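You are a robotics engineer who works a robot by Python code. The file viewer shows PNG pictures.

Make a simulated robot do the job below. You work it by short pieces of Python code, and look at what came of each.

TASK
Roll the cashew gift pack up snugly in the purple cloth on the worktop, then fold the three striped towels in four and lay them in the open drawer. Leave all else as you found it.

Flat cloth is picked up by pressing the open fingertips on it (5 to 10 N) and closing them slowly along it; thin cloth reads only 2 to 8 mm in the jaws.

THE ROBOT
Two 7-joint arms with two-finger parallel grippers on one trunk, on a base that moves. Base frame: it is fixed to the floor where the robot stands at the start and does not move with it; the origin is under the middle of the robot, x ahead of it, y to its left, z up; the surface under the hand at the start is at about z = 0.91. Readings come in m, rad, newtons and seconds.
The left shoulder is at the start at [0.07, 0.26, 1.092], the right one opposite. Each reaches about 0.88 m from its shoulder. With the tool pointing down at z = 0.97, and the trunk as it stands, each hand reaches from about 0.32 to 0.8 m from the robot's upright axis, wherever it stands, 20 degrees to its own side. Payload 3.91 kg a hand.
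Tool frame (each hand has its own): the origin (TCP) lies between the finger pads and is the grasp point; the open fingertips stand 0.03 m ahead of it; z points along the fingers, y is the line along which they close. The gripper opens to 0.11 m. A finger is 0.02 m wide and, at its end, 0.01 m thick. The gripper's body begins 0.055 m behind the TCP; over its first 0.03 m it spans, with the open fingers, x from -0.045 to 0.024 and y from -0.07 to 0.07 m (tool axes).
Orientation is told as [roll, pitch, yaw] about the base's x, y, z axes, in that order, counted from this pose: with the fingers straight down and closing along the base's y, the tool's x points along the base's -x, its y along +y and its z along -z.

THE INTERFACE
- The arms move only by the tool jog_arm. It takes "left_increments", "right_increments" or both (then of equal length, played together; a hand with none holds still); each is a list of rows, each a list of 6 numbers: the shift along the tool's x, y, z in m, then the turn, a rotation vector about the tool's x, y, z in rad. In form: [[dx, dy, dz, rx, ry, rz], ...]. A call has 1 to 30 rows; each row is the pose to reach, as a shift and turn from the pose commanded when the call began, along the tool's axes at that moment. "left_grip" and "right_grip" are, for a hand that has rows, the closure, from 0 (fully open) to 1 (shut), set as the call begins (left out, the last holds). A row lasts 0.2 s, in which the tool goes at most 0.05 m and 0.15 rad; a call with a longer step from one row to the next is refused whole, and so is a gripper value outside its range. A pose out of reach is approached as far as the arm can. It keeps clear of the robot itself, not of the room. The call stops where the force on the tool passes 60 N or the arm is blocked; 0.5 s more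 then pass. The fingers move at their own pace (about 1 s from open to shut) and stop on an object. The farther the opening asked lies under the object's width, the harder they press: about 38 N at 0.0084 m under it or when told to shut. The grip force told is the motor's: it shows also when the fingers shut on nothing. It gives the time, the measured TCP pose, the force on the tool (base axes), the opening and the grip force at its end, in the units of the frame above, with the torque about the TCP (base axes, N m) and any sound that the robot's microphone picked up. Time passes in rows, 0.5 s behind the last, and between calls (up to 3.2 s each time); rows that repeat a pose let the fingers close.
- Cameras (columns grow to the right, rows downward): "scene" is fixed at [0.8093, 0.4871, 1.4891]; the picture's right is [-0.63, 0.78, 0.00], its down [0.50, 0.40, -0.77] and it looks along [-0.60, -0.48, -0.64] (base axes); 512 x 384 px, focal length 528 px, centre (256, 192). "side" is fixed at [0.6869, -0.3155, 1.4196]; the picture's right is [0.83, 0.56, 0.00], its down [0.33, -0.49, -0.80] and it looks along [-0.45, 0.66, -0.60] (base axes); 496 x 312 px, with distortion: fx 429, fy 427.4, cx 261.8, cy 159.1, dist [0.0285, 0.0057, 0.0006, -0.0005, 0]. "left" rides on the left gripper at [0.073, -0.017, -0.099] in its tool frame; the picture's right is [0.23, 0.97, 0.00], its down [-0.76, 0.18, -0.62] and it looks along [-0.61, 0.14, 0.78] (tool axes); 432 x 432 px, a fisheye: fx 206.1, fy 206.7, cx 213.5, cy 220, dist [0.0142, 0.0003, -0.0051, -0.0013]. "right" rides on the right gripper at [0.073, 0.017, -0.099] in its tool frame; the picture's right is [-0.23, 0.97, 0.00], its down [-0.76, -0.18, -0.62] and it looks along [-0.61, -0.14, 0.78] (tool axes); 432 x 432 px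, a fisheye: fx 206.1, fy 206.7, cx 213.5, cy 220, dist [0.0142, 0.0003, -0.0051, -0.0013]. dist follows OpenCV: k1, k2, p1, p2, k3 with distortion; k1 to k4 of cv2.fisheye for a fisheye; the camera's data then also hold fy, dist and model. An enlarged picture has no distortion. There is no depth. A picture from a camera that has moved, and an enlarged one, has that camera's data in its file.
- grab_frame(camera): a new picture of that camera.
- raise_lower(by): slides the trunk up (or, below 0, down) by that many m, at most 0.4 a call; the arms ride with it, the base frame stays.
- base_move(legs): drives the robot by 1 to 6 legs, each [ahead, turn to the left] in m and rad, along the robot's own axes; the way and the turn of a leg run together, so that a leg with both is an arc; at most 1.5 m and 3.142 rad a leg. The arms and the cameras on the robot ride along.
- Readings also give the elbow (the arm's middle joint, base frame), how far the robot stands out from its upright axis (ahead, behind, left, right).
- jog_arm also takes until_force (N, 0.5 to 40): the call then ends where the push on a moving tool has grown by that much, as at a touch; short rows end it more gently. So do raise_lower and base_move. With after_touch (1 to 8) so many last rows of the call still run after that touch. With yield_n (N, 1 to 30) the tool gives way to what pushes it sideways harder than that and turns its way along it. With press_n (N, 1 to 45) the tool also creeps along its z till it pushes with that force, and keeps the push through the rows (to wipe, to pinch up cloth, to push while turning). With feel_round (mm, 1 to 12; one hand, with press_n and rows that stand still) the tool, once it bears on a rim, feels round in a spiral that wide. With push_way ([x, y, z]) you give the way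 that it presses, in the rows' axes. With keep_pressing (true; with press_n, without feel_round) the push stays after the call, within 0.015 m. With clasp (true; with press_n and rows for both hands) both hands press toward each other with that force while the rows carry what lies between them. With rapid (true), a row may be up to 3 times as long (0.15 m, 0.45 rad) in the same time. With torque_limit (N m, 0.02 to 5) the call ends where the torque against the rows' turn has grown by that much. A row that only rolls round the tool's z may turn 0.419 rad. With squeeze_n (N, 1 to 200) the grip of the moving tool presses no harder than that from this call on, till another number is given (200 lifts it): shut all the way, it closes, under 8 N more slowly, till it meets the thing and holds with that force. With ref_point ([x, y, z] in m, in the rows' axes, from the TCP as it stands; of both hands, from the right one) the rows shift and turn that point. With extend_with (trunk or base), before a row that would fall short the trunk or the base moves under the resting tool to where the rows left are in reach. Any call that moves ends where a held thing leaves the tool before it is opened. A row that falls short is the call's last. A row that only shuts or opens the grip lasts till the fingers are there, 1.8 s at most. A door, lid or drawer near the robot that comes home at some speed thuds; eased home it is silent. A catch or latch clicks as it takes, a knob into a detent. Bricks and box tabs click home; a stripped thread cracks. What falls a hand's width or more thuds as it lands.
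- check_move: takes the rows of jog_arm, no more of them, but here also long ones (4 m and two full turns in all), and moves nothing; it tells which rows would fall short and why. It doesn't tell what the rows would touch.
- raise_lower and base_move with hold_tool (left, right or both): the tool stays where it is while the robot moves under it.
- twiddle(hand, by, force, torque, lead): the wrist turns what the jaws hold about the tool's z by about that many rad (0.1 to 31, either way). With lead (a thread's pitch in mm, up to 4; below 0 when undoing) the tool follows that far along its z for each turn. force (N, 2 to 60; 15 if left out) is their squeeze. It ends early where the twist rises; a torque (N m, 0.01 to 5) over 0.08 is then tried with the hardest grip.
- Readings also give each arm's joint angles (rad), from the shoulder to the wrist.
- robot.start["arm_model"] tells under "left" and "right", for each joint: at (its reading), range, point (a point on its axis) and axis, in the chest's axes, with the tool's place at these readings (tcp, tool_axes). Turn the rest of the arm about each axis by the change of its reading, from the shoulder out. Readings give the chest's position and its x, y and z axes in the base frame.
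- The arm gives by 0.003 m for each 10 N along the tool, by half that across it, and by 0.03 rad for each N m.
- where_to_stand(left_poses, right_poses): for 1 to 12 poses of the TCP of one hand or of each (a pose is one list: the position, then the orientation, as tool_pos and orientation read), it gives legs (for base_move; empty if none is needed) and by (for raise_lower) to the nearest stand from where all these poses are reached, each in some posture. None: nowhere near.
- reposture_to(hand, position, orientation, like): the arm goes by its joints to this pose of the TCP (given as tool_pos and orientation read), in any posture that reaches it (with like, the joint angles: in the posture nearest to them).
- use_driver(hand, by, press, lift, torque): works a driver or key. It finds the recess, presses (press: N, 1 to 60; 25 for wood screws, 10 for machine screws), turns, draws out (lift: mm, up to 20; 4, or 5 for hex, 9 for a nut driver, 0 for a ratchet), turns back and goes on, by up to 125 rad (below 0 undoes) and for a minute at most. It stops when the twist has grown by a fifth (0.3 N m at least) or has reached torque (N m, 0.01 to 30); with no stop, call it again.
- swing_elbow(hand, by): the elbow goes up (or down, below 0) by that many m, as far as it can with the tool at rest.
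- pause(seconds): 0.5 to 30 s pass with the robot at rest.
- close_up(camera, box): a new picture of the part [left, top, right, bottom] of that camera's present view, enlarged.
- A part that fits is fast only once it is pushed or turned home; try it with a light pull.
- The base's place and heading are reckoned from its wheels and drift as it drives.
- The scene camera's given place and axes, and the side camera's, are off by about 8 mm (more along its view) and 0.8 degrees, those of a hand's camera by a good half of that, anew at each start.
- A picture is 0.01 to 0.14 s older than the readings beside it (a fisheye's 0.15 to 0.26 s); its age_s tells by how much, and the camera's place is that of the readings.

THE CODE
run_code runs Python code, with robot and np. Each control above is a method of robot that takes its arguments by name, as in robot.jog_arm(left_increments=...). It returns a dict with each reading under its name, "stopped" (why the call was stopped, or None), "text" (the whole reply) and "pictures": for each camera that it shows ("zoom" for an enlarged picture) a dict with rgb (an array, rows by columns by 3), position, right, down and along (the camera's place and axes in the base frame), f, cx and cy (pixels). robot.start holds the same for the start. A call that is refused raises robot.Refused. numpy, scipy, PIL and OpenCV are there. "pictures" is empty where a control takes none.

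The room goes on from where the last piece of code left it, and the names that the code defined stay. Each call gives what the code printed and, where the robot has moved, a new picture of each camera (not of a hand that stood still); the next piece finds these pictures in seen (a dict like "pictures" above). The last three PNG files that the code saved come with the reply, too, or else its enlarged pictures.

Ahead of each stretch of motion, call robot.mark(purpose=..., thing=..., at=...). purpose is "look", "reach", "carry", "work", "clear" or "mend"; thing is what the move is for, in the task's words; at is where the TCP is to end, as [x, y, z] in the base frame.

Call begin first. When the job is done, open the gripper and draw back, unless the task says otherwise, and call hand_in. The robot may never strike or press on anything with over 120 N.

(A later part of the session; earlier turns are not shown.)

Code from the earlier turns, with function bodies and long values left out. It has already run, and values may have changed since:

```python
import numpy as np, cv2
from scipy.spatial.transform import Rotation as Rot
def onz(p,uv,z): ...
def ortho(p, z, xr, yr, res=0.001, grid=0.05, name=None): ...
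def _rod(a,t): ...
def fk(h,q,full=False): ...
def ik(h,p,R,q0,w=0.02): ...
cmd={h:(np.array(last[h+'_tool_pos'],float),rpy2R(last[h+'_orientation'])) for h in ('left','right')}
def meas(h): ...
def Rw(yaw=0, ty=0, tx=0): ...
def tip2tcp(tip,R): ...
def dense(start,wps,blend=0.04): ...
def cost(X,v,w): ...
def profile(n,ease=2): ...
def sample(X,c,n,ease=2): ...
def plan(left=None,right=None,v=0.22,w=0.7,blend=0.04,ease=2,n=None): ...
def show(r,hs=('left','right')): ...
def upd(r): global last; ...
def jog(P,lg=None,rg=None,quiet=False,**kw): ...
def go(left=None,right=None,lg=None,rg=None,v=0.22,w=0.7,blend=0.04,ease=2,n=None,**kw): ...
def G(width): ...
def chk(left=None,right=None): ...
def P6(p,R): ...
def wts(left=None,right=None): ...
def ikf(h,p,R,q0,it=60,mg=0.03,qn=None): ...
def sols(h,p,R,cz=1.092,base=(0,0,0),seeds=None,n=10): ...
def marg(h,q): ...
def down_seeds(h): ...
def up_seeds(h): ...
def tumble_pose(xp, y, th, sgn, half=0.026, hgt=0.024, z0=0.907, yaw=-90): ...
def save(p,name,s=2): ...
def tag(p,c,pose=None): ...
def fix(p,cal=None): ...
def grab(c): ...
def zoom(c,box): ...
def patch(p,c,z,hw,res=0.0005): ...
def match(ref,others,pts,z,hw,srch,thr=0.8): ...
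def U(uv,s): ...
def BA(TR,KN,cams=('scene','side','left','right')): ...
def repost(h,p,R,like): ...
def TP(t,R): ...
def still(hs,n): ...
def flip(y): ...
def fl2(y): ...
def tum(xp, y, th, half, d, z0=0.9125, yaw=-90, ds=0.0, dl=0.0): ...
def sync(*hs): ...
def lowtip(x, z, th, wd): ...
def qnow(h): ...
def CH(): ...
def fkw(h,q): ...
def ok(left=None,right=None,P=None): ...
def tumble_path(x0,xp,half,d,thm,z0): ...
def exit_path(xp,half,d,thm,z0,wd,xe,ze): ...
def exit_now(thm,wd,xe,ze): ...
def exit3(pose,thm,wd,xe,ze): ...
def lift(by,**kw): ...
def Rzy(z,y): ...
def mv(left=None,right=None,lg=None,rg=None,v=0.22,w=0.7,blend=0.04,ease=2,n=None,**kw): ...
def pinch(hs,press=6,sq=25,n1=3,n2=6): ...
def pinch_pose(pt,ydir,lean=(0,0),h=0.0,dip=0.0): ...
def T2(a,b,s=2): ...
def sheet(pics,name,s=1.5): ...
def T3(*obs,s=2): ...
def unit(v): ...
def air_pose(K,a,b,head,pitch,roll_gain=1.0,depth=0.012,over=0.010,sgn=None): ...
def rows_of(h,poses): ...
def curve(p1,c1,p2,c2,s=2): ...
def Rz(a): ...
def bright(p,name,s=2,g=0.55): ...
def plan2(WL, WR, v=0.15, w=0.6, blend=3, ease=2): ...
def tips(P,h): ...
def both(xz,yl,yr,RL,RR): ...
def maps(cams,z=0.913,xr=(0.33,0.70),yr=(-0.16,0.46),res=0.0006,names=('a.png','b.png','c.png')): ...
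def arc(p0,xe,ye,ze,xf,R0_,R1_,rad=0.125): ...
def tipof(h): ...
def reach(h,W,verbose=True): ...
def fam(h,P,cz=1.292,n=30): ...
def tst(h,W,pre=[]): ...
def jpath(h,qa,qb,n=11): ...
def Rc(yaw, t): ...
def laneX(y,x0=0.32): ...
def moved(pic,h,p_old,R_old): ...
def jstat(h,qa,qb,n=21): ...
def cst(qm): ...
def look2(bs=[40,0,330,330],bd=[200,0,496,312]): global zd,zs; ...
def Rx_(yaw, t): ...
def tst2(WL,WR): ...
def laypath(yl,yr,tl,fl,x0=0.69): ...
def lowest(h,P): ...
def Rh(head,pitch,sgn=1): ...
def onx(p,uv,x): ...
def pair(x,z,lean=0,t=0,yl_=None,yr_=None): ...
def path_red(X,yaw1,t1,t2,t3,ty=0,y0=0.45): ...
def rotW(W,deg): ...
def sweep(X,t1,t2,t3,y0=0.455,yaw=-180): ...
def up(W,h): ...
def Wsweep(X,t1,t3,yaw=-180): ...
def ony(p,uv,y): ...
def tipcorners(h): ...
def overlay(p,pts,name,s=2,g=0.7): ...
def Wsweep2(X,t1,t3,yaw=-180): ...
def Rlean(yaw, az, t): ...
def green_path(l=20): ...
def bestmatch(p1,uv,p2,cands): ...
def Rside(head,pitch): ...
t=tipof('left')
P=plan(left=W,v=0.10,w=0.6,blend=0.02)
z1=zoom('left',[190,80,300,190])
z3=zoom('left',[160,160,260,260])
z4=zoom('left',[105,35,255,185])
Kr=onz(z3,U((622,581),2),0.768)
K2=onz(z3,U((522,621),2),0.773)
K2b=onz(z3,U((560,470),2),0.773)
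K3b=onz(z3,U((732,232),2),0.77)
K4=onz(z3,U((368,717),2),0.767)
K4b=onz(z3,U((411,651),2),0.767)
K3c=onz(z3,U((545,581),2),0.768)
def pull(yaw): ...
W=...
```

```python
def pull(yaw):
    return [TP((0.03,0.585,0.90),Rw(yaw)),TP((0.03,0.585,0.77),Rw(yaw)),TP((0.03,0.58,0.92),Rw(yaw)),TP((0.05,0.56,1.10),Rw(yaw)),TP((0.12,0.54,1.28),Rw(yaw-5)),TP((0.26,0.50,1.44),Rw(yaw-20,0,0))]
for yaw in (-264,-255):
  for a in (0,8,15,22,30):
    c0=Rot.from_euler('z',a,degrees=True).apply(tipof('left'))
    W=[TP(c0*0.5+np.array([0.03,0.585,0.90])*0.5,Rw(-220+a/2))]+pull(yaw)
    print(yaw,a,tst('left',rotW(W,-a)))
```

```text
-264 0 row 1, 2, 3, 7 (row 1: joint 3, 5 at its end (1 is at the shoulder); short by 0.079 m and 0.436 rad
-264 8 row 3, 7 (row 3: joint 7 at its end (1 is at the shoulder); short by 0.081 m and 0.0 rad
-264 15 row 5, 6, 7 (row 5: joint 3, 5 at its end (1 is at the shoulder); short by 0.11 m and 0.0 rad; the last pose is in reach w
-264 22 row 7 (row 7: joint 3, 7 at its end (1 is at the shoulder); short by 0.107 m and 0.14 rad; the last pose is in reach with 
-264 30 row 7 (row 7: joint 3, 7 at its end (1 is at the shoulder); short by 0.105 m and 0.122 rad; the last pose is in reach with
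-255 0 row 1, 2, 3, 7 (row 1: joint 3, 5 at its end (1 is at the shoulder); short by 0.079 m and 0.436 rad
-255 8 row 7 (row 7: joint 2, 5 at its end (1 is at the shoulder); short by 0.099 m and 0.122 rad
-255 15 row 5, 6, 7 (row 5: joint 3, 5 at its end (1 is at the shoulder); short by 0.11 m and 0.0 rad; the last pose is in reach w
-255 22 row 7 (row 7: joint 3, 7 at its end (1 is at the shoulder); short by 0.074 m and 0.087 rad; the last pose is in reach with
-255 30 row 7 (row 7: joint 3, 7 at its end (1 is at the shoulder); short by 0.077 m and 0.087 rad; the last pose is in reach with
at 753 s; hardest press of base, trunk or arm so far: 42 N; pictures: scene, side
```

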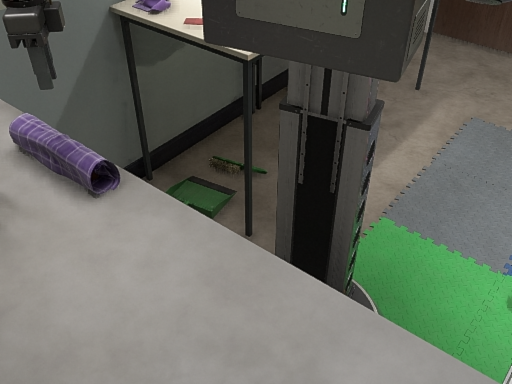

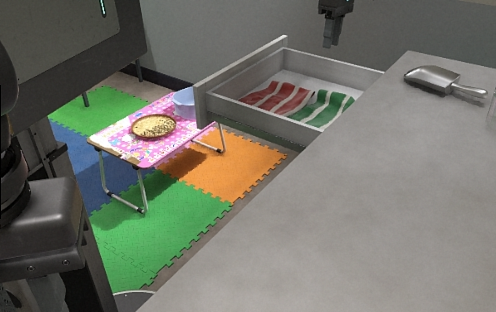

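```python
a=22; yaw=-264
c0=Rot.from_euler('z',a,degrees=True).apply(tipof('left'))
W0=[TP(c0*0.5+np.array([0.03,0.585,0.90])*0.5,Rw(-220+a/2))]+pull(yaw)[:4]
for end in ((0.14,0.52,1.445),(0.20,0.50,1.445),(0.25,0.48,1.445)):
  for az in (-55,-10,35,80):
    for tl_ in (24,35):
        W=W0+[TP(((0.05+end[0])/2-0.02,0.535,1.28),Rlean(yaw+5,az,tl_/2)),TP(end,Rlean(yaw+5,az,tl_))]
        print(end,az,tl_,tst('left',rotW(W,-a))[:90])
```

```text
(0.14, 0.52, 1.445) -55 24 row 7 (row 7: joint 1, 5 at its end (1 is at the shoulder); short by 0.087 m and 0.105 rad
(0.14, 0.52, 1.445) -55 35 row 7 (row 7: joint 1, 3, 5, 7 at its end (1 is at the shoulder); short by 0.026 m and 0.0
(0.14, 0.52, 1.445) -10 24 row 6, 7 (row 6: joint 1, 5 at its end (1 is at the shoulder); short by 0.008 m and 0.017 
(0.14, 0.52, 1.445) -10 35 row 6, 7 (row 6: joint 1, 5 at its end (1 is at the shoulder); short by 0.022 m and 0.035 
(0.14, 0.52, 1.445) 35 24 row 6, 7 (row 6: joint 1, 5 at its end (1 is at the shoulder); short by 0.009 m and 0.017 
(0.14, 0.52, 1.445) 35 35 row 6, 7 (row 6: joint 1, 5 at its end (1 is at the shoulder); short by 0.022 m and 0.035 
(0.14, 0.52, 1.445) 80 24 row 7 (row 7: joint 1, 5 at its end (1 is at the shoulder); short by 0.155 m and 0.209 rad
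(0.14, 0.52, 1.445) 80 35 row 7 (row 7: joint 1, 5 at its end (1 is at the shoulder); short by 0.161 m and 0.314 rad
(0.2, 0.5, 1.445) -55 24 OK
(0.2, 0.5, 1.445) -55 35 OK
(0.2, 0.5, 1.445) -10 24 OK
(0.2, 0.5, 1.445) -10 35 OK
(0.2, 0.5, 1.445) 35 24 OK
(0.2, 0.5, 1.445) 35 35 OK
(0.2, 0.5, 1.445) 80 24 row 7 (row 7: joint 1, 5 at its end (1 is at the shoulder); short by 0.024 m and 0.035 rad
(0.2, 0.5, 1.445) 80 35 row 7 (row 7: joint 1, 5 at its end (1 is at the shoulder); short by 0.055 m and 0.105 rad
(0.25, 0.48, 1.445) -55 24 OK
(0.25, 0.48, 1.445) -55 35 OK
(0.25, 0.48, 1.445) -10 24 OK
(0.25, 0.48, 1.445) -10 35 OK
(0.25, 0.48, 1.445) 35 24 OK
(0.25, 0.48, 1.445) 35 35 OK
(0.25, 0.48, 1.445) 80 24 OK
(0.25, 0.48, 1.445) 80 35 OK
at 753 s; hardest press of base, trunk or arm so far: 42 N; pictures: scene, side
```

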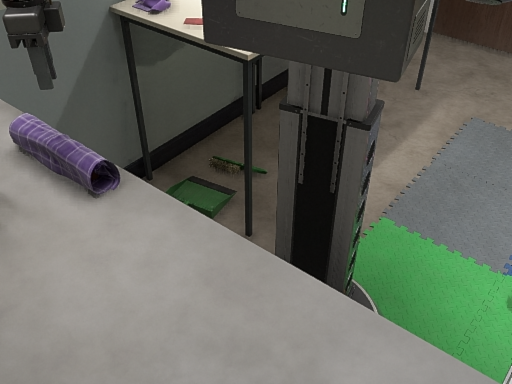

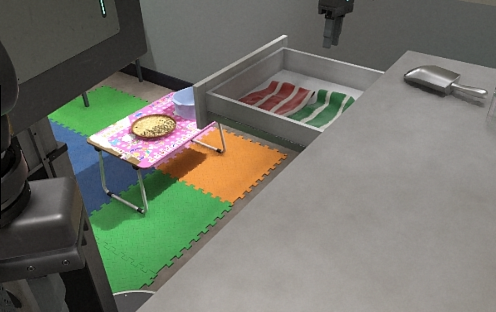

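```python
robot.mark(purpose='mend',thing='red striped towel (free corner, to refold it)',at=[0.028,0.582,0.80])
r=robot.base_move(legs=[[0,float(np.radians(22))]]); upd(r); sync(); show(r)
c0=tipof('left')
W=[TP(c0*0.5+np.array([0.03,0.585,0.90])*0.5,Rw(-215)),TP((0.028,0.585,0.89),Rw(-258)),TP((0.028,0.582,0.825),Rw(-264))]
r=mv(left=W,lg=G(0.036),v=0.16,w=0.7,blend=0.03); print('lean' in r['text'])
z2=grab('left'); bright(z2,'a.png',g=0.6)
z3=zoom('left',[140,110,300,270]); bright(z3,'c.png',g=0.6)
ortho(z3,0.768,(-0.07,0.13),(0.52,0.68),0.0002,grid=0.02,name='b.png')
```

```text
left [-0.0451  0.7368  1.0205] [   8.     0.  -158.7] F [1.2, 0.3, -0.3] w 0.035 g 0.1 q [2.025, 1.419, -2.15, 1.468, -1.475, 0.216, -1.765]
right [ 0.4828 -0.0743  1.1287] [  0.   -0.2 158.9] F [0.3, -0.6, -0.1] w 0.024 g 0.1 q [2.337, 0.916, -2.154, 2.482, -1.255, 0.316, 0.874]
t 754.9 stopped None
left [0.0273 0.5829 0.8542] [ 0.1  0.1 95.9] F [0.8, -0.1, 0.2] w 0.035 g 0.1 q [1.466, 1.225, -2.145, 1.976, -0.951, -0.279, -2.965]
t 758.6 stopped None
False
at 759 s; hardest press of base, trunk or arm so far: 42 N; pictures: scene, right, left, side, a.png, c.png, b.png
```

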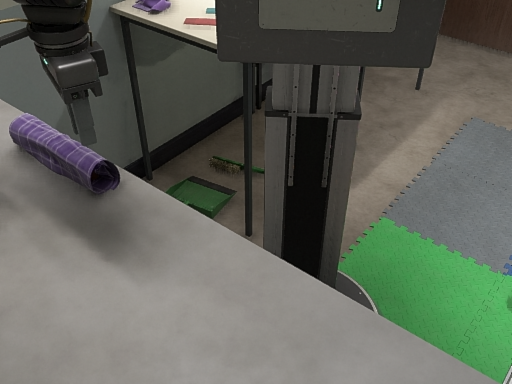

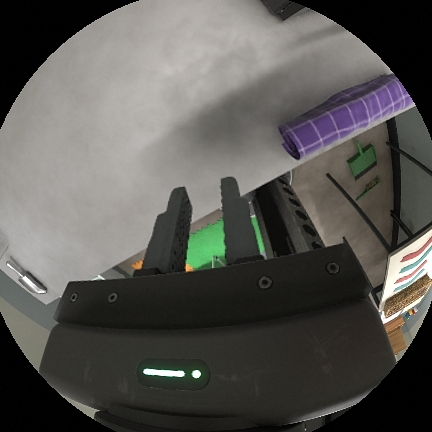

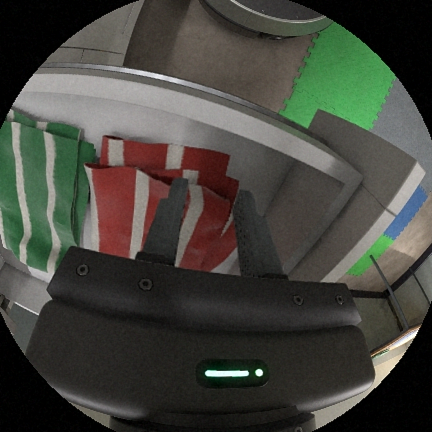

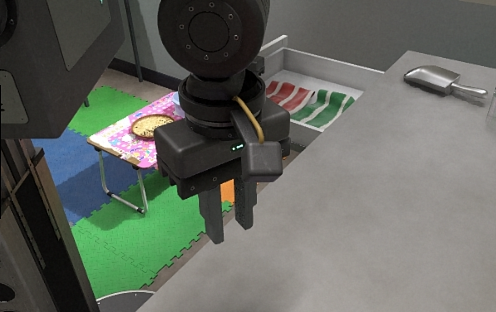

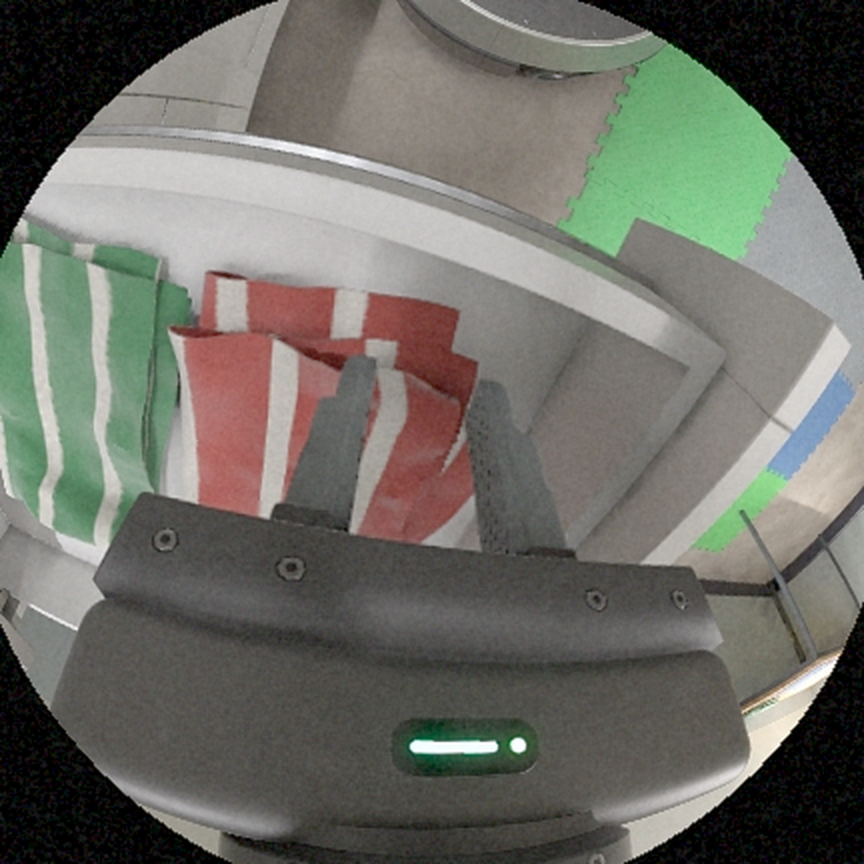

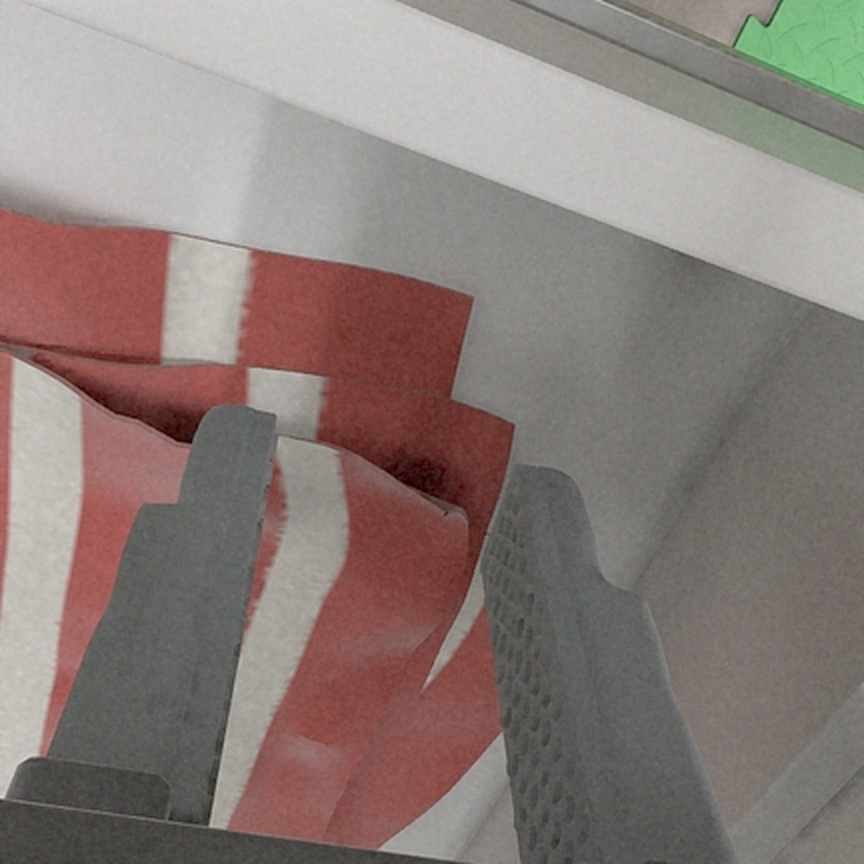

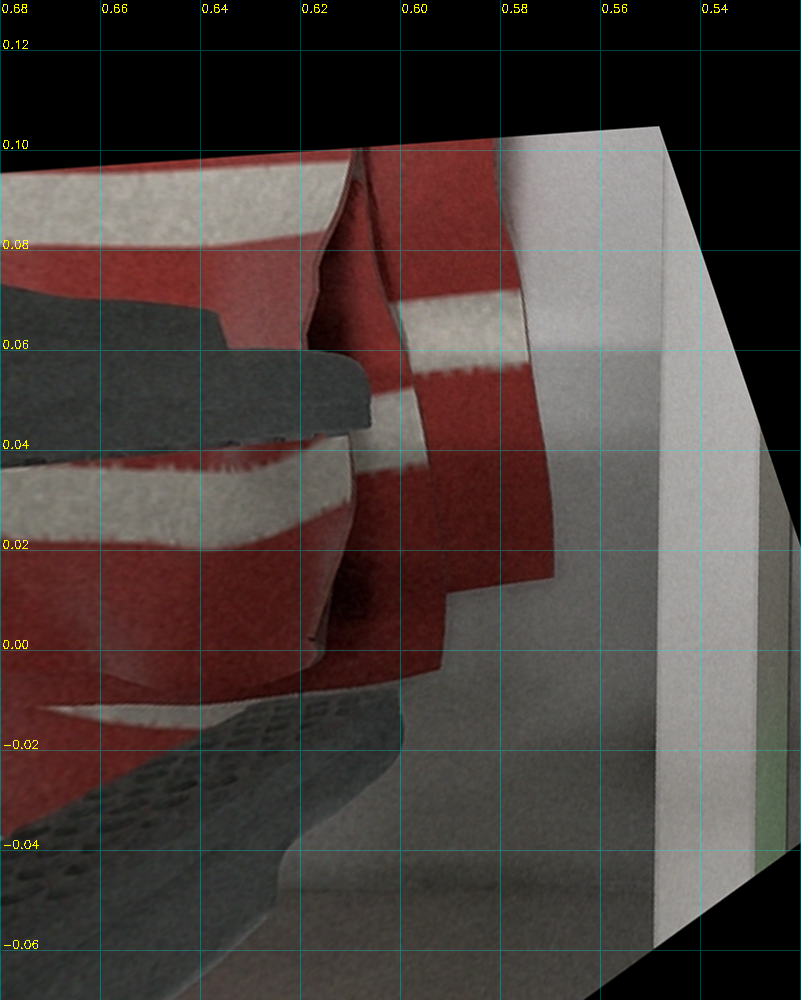

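```python
W=[TP((0.0375,0.5785,0.79),Rw(-264)),TP((0.0375,0.5785,0.7705),Rw(-264))]
robot.mark(purpose='mend',thing='red striped towel (free corner, to refold it)',at=list(map(float,W[-1][0])))
r=mv(left=W,v=0.07,blend=0.01); print('lean' in r['text'])
z3=zoom('left',[150,130,290,270]); bright(z3,'a.png',g=0.5)
```

```text
left [0.0372 0.5793 0.7997] [ 0.1  0.1 96. ] F [0.7, 0.3, 0.2] w 0.035 g 0.1 q [1.318, 1.127, -2.152, 1.847, -0.803, -0.302, -3.004]
t 760.3 stopped None
False
at 760 s; hardest press of base, trunk or arm so far: 42 N; pictures: scene, left, side, a.png
```

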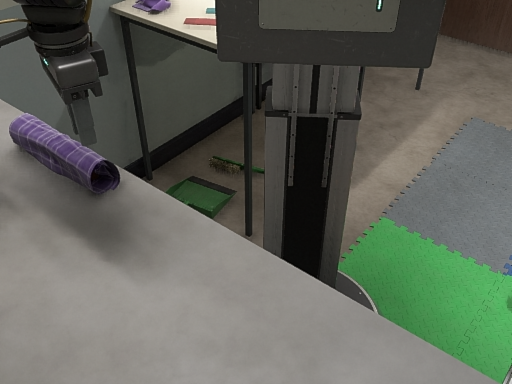

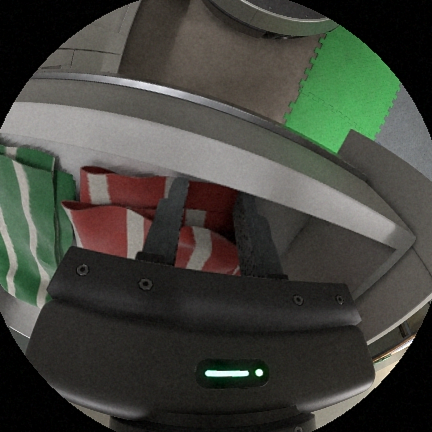

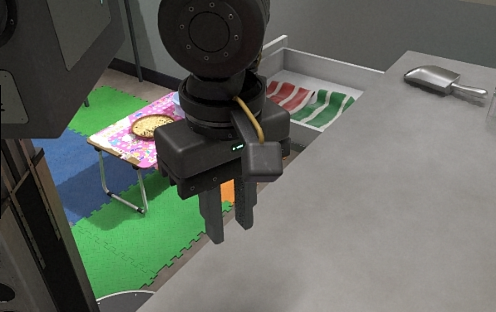

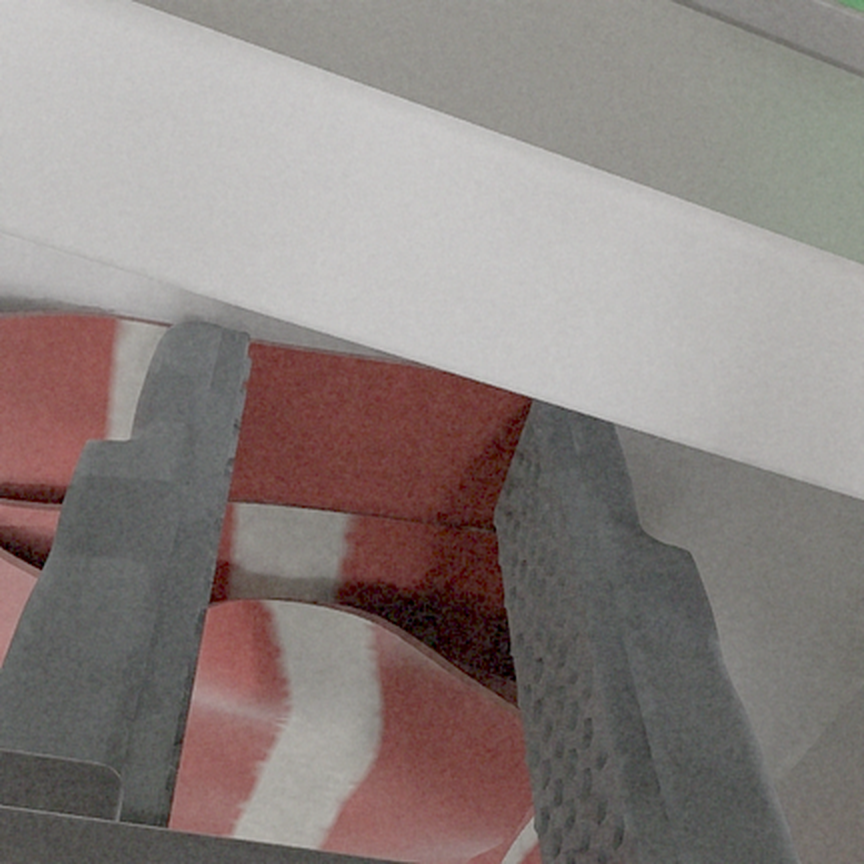

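```python
r=pinch('left',press=6,sq=30); print('lean' in r['text'])
z3=zoom('left',[150,130,290,270]); bright(z3,'a.png',g=0.5)
```

```text
pressed [[-0.4, 0.3, 6.1]] [0.7988]
left [0.0381 0.5789 0.7989] [ 0.2 -0.1 96.1] F [-0.3, 0.6, 5.4] w 0.0109 g 23.6 q [1.314, 1.122, -2.15, 1.843, -0.803, -0.305, -3.0]
t 763.3 stopped None
False
at 763 s; hardest press of base, trunk or arm so far: 42 N; pictures: scene, left, side, a.png
```

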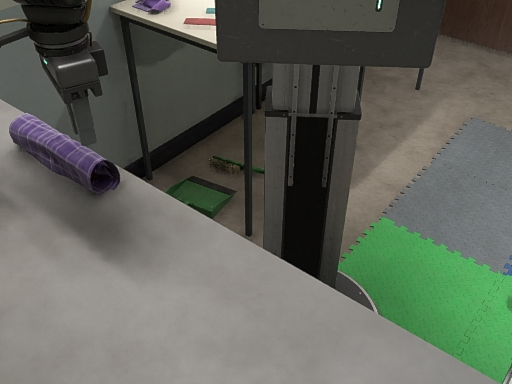

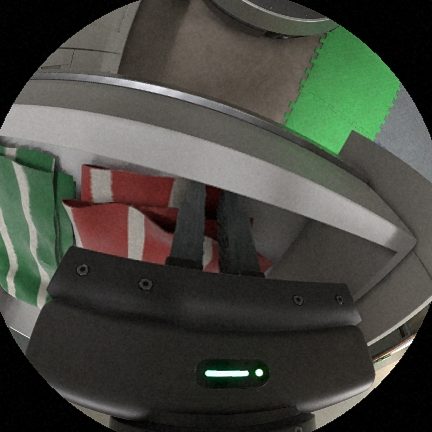

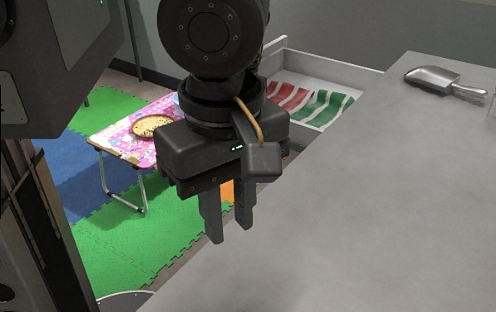

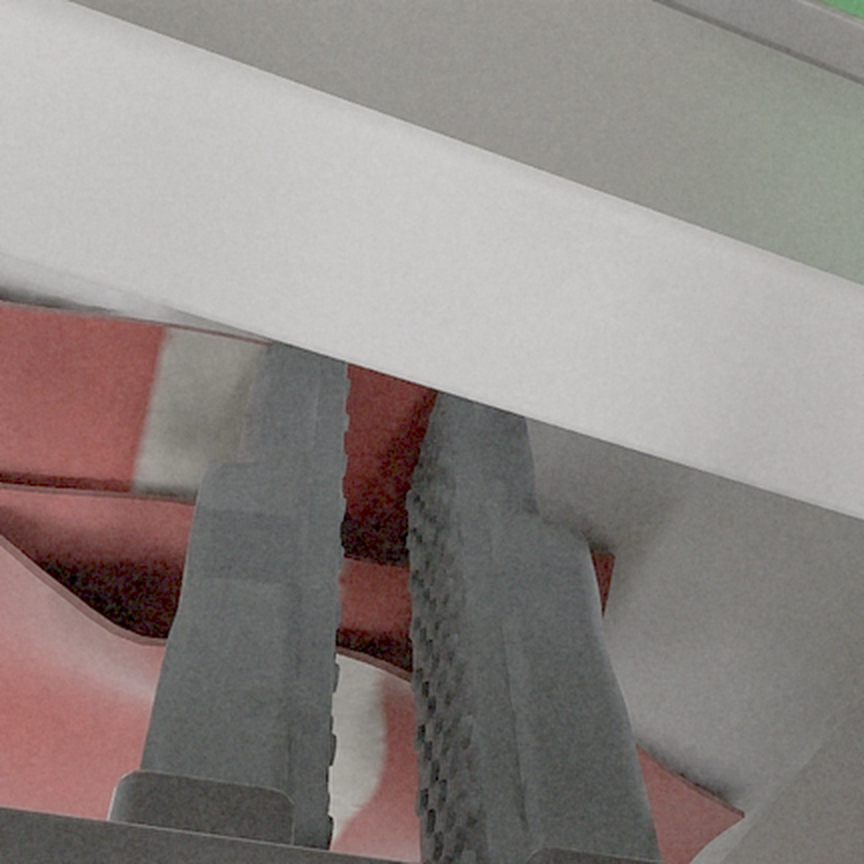

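```python
r=robot.pause(seconds=0.5); upd(r); show(r,['left'])
z3=zoom('left',[180,160,260,240]); bright(z3,'a.png',g=0.45)
```

```text
left [0.0381 0.5789 0.7989] [ 0.2 -0.1 96. ] F [-0.3, 0.4, 5.5] w 0.0109 g 23.3 q [1.314, 1.122, -2.15, 1.843, -0.803, -0.305, -3.0]
t 763.8 stopped None
at 764 s; hardest press of base, trunk or arm so far: 42 N; pictures: scene, side, a.png
```

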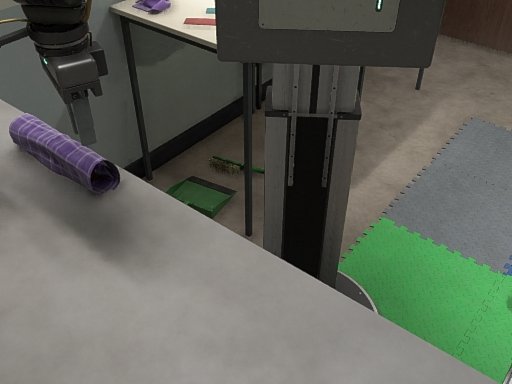

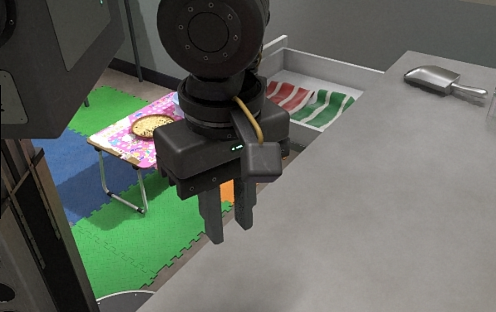

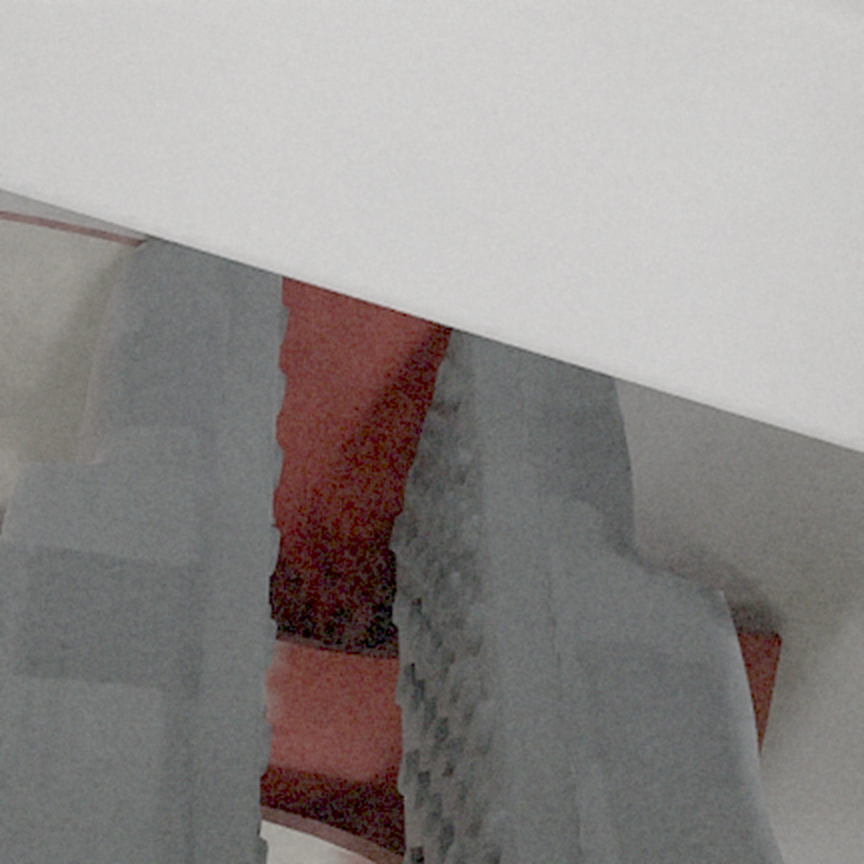

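```python
sync(); t=tipof('left')
W=[TP((t[0],t[1],0.80),Rw(-263))]
robot.mark(purpose='mend',thing='red striped towel (lift by its corner)',at=list(map(float,W[-1][0])))
r=mv(left=W,v=0.04)
z3=zoom('left',[150,130,290,270]); bright(z3,'a.png',g=0.5)
```

```text
left [0.037  0.5795 0.8276] [-0.2  0.4 97. ] F [0.5, -0.2, -0.2] w 0.0107 g 22.5 q [1.379, 1.173, -2.128, 1.913, -0.881, -0.291, -2.962]
t 765.4 stopped None
at 766 s; hardest press of base, trunk or arm so far: 42 N; pictures: scene, left, side, a.png
```

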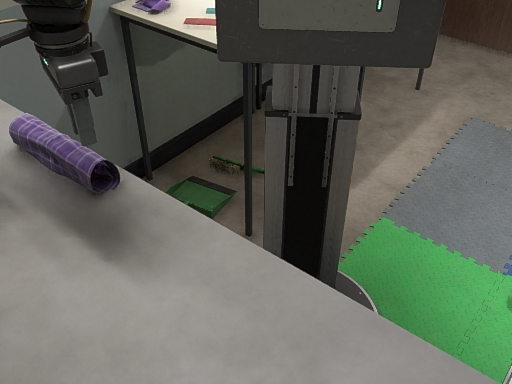

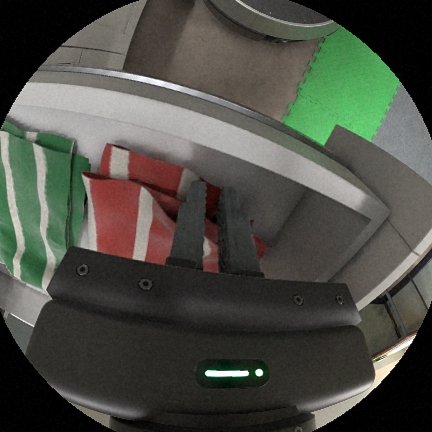

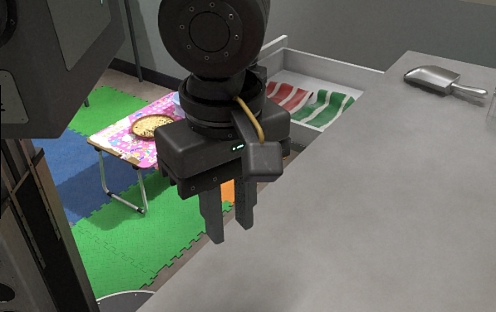

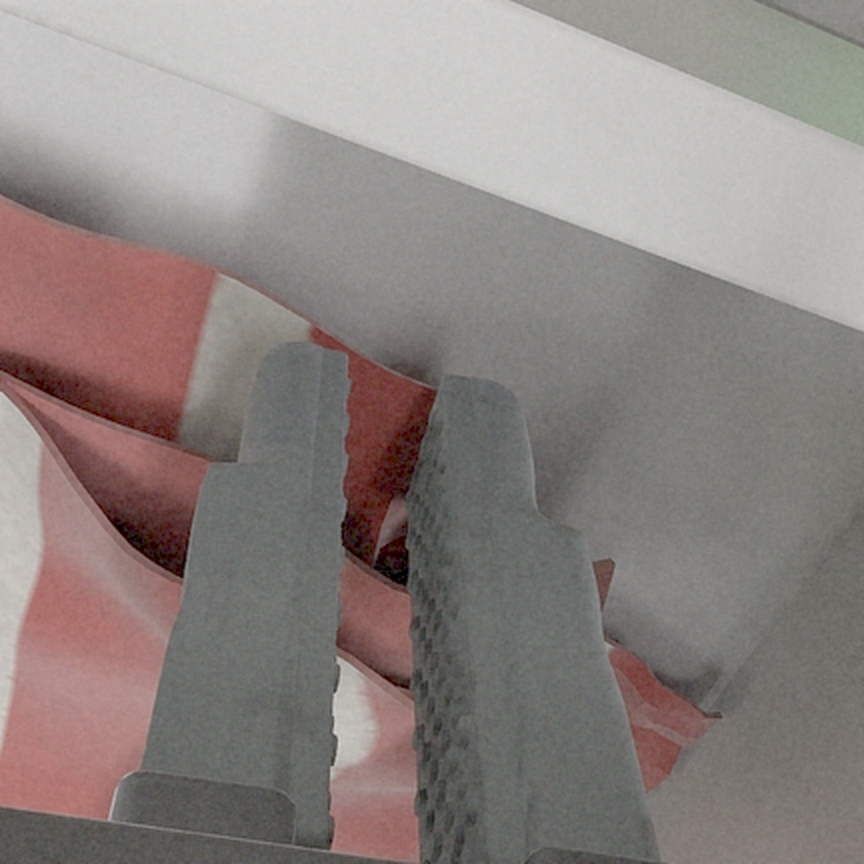

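```python
Wl=[TP((0.03,0.58,0.92),Rw(-263)),TP((0.03,0.58,1.10),Rw(-262)),TP((0.06,0.58,1.28),Rlean(-260,-10,12)),TP((0.16,0.58,1.445),Rlean(-260,-20,24))]
P=plan(left=Wl,v=0.12,w=0.6,blend=0.04); print(ok(P=P))
robot.mark(purpose='mend',thing='red striped towel (lift by its corner)',at=list(map(float,Wl[-1][0])))
r=mv(left=[Wl[0],TP((0.03,0.58,1.03),Rw(-262))],v=0.09)
z3=grab('left'); bright(z3,'a.png',g=0.6)
zd=zoom('side',[170,0,380,150]); bright(zd,'c.png',g=0.7)
```

```text
left hand would fall short: row 17, 18, 19, 20, 21, 22, 23, 24, 25, 26, 27, 28, 29, 30 (row 17: joint 3, 5 at its end (1 is at the shoulder); short by 0.024 m and 0.035 rad; another posture of the arm reaches the last pose; with extend_with the robot looks for a place from which the rows are in reach)
False
left [0.0281 0.5808 1.0572] [-0.1  0.  98.1] F [0.6, 0.2, -0.4] w 0.0105 g 22.6 q [2.243, 1.323, -2.244, 2.276, -1.457, 0.105, -2.691]
t 768.9 stopped None
at 769 s; hardest press of base, trunk or arm so far: 42 N; pictures: scene, left, side, a.png, c.png
```

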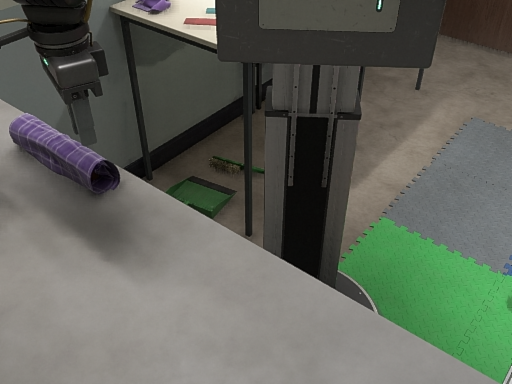

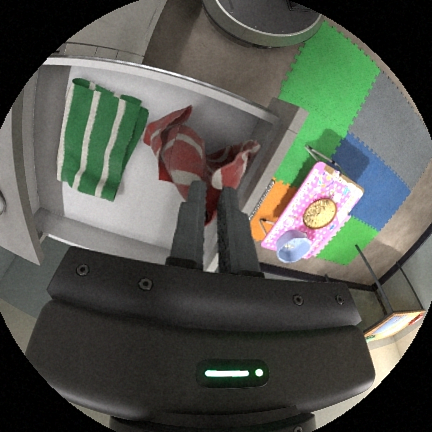

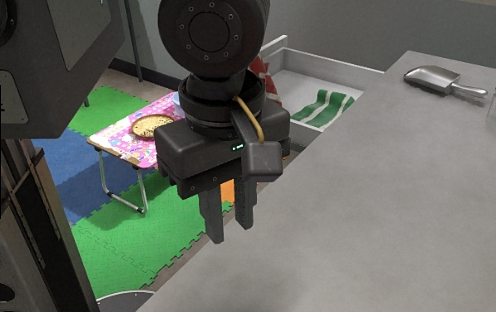

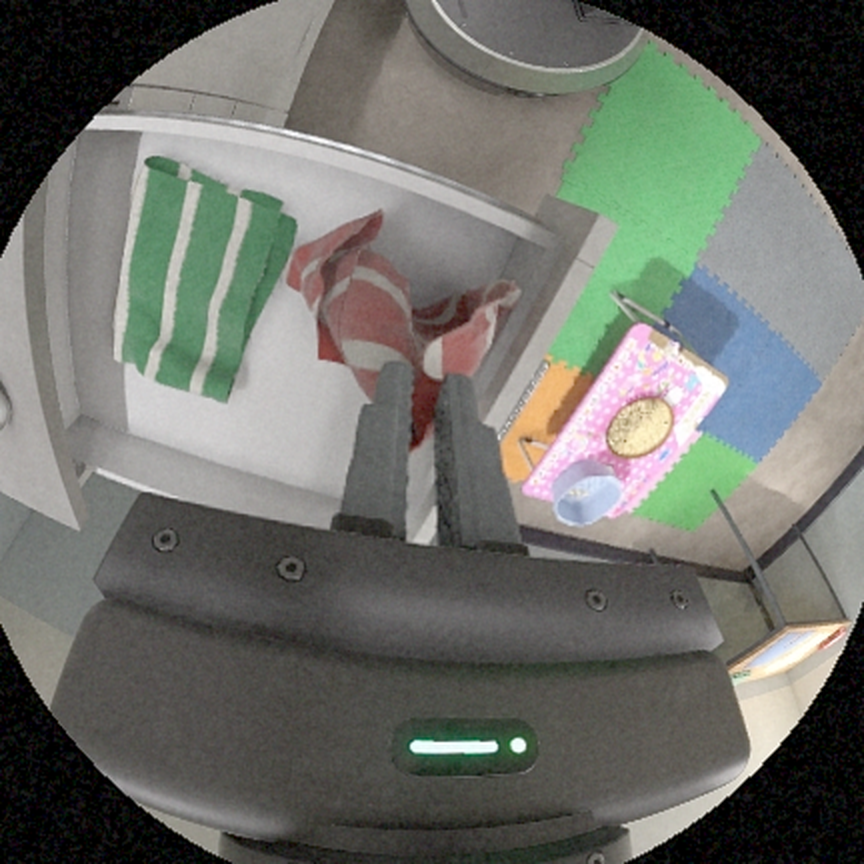

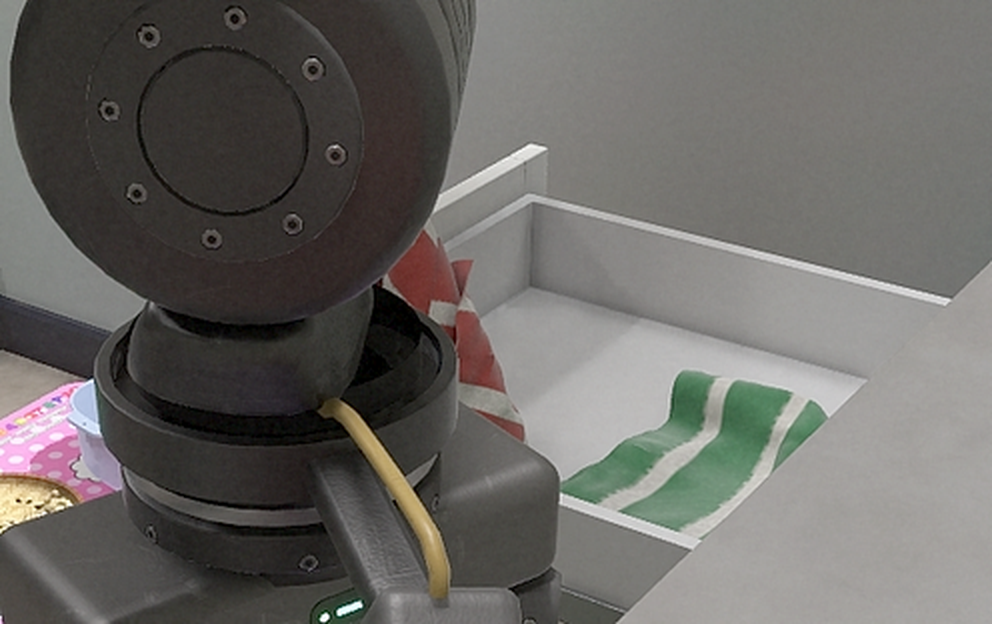

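```python
good=[]
for end in ((0.16,0.57,1.445),(0.20,0.55,1.445)):
  for az in (-55,-20,15,50,85,120):
    for tl_ in (24,35):
      for mid in ((0.06,0.57),(0.09,0.56)):
        W=[TP((0.045,0.575,1.12),Rlean(-260,az,tl_*0.3)),TP((mid[0],mid[1],1.28),Rlean(-258,az,tl_*0.7)),TP(end,Rlean(-256,az,tl_))]
        P=plan(left=W,v=0.12,w=0.6,blend=0.04); s=tst('left',P['left'])
        if s=='OK': good.append((end,az,tl_,mid))
print(*good,sep='\n')
```

```text
((0.2, 0.55, 1.445), -20, 24, (0.09, 0.56))
((0.2, 0.55, 1.445), 85, 24, (0.09, 0.56))
at 770 s; hardest press of base, trunk or arm so far: 42 N; pictures: scene, side
```

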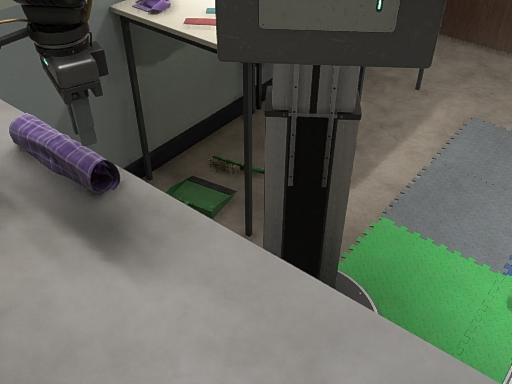

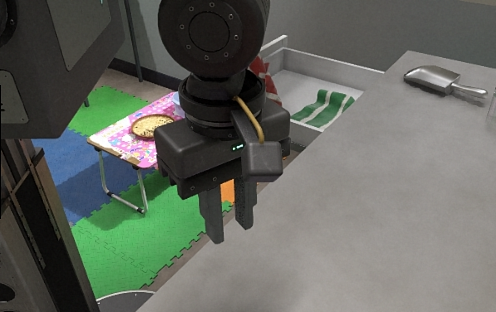

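```python
for end in ((0.22,0.52,1.445),(0.25,0.50,1.445)):
  for mid0,mid in (((0.06,0.565),(0.10,0.54)),((0.07,0.555),(0.12,0.53))):
    row=[]
    for az in (-55,-20,15,50,85):
        tl_=24
        W=[TP((*mid0,1.13),Rlean(-260,az,tl_*0.3)),TP((mid[0],mid[1],1.29),Rlean(-260,az,tl_*0.7)),TP(end,Rlean(-260,az,tl_))]
        P=plan(left=W,v=0.12,w=0.6,blend=0.04); s=tst('left',P['left']); row.append((az,s[:45]))
    print(end,mid,row)
```

```text
(0.22, 0.52, 1.445) (0.1, 0.54) [(-55, 'row 21, 22 (row 21: joint 3, 5, 7 at its end '), (-20, 'OK'), (15, 'OK'), (50, 'OK'), (85, 'OK')]
(0.22, 0.52, 1.445) (0.12, 0.53) [(-55, 'row 21, 22 (row 21: joint 3, 5, 7 at its end '), (-20, 'OK'), (15, 'OK'), (50, 'OK'), (85, 'OK')]
(0.25, 0.5, 1.445) (0.1, 0.54) [(-55, 'OK'), (-20, 'OK'), (15, 'OK'), (50, 'OK'), (85, 'OK')]
(0.25, 0.5, 1.445) (0.12, 0.53) [(-55, 'OK'), (-20, 'OK'), (15, 'OK'), (50, 'OK'), (85, 'OK')]
at 770 s; hardest press of base, trunk or arm so far: 42 N; pictures: scene, side
```

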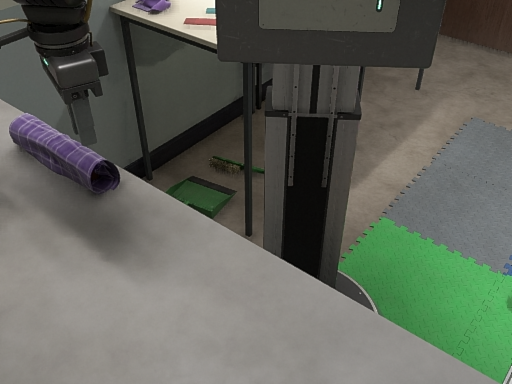

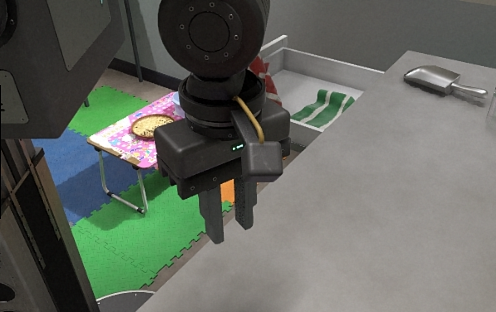

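```python
W=[TP((0.06,0.565,1.13),Rlean(-260,15,7)),TP((0.10,0.54,1.29),Rlean(-260,15,17)),TP((0.22,0.52,1.455),Rlean(-260,15,24))]
robot.mark(purpose='mend',thing='red striped towel (lift by its corner)',at=list(map(float,W[-1][0])))
r=mv(left=W,v=0.11,w=0.6,blend=0.04); print('lean' in r['text'])
z3=grab('left'); bright(z3,'a.png',g=0.6)
zd=zoom('side',[170,0,400,170]); bright(zd,'c.png',g=0.7)
```

```text
resync left 0.0245 0.014
clock: 774.5
left_tool_pos: [0.1928, 0.5188, 1.4635]
left_orientation: [-0.405, -0.031, 1.749]
left_ft_force: [0.6, -0.1, 0.1]
left_torque: [-0.01, 0.06, -0.02]
left_width: 0.0048
left_grip_force: 0.1
left_joint angles: [2.925, 0.654, -2.213, 1.71, -1.393, 0.803, -2.623]
left_elbow: [-0.135, 0.477, 1.595]
right_tool_pos: [0.4823, -0.0744, 1.1291]
right_orientation: [0.0, -0.003, 2.773]
right_ft_force: [-0.3, -0.1, 0.2]
right_torque: [0.01, -0.05, 0.0]
right_width: 0.024
right_grip_force: 0.0
right_joint angles: [2.335, 0.916, -2.154, 2.482, -1.253, 0.314, 0.874]
right_elbow: [0.523, -0.303, 1.
left [0.1928 0.5188 1.4635] [-23.2  -1.8 100.2] F [0.6, -0.1, 0.1] w 0.0048 g 0.1 q [2.925, 0.654, -2.213, 1.71, -1.393, 0.803, -2.623]
t 774.5 stopped stopped in row 23 (left hand): the held thing left the tool; the commanded pose is now the measured one
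False
at 775 s; hardest press of base, trunk or arm so far: 42 N; pictures: scene, left, side, a.png, c.png
```

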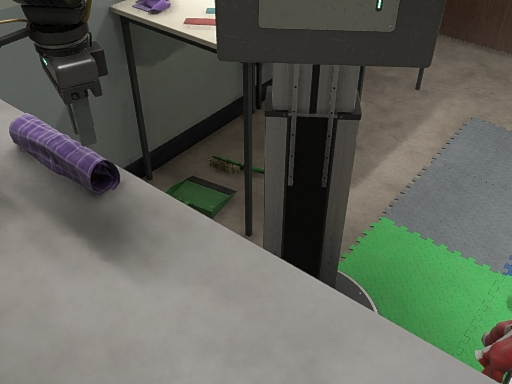

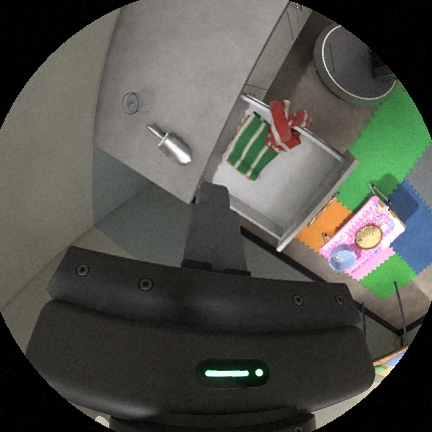

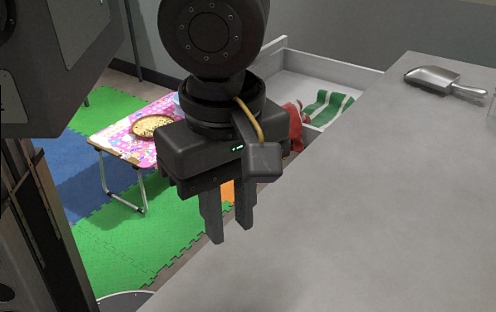

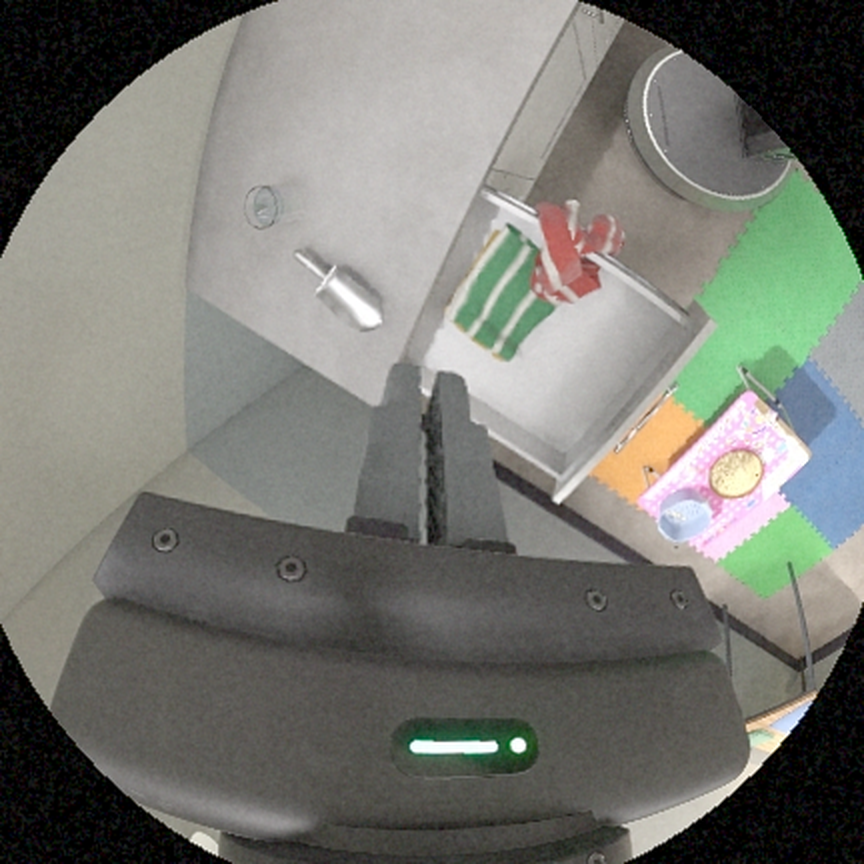

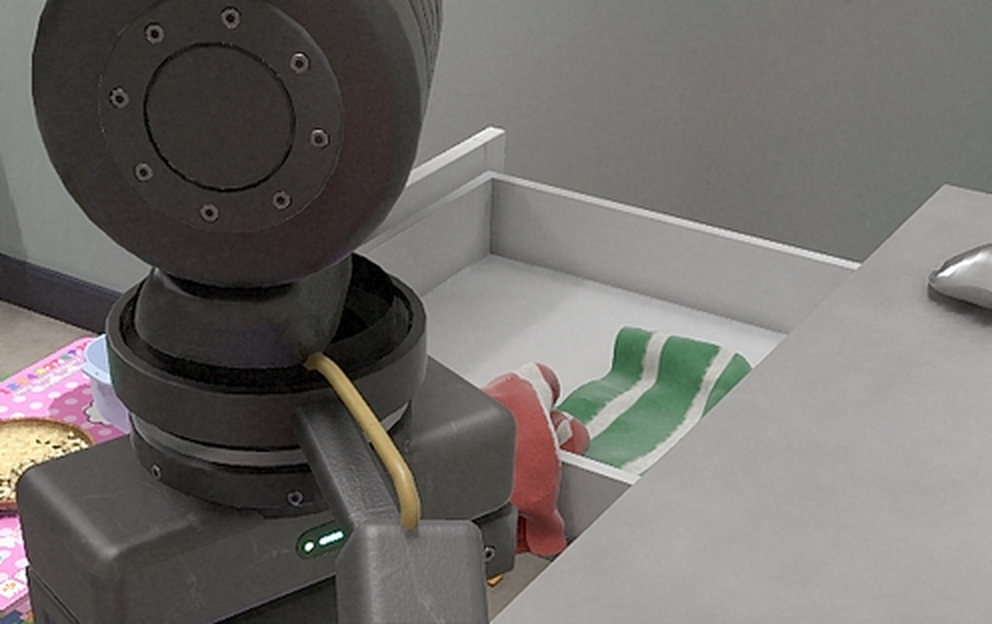

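```python
z3=zoom('left',[245,85,335,175]); bright(z3,'a.png',g=0.6)
zs=zoom('scene',[400,280,512,384]); bright(zs,'b.png',g=0.6)
zd=zoom('side',[250,70,370,170]); bright(zd,'c.png',g=0.7)
```

```text
at 776 s; hardest press of base, trunk or arm so far: 42 N; pictures: a.png, b.png, c.png
```

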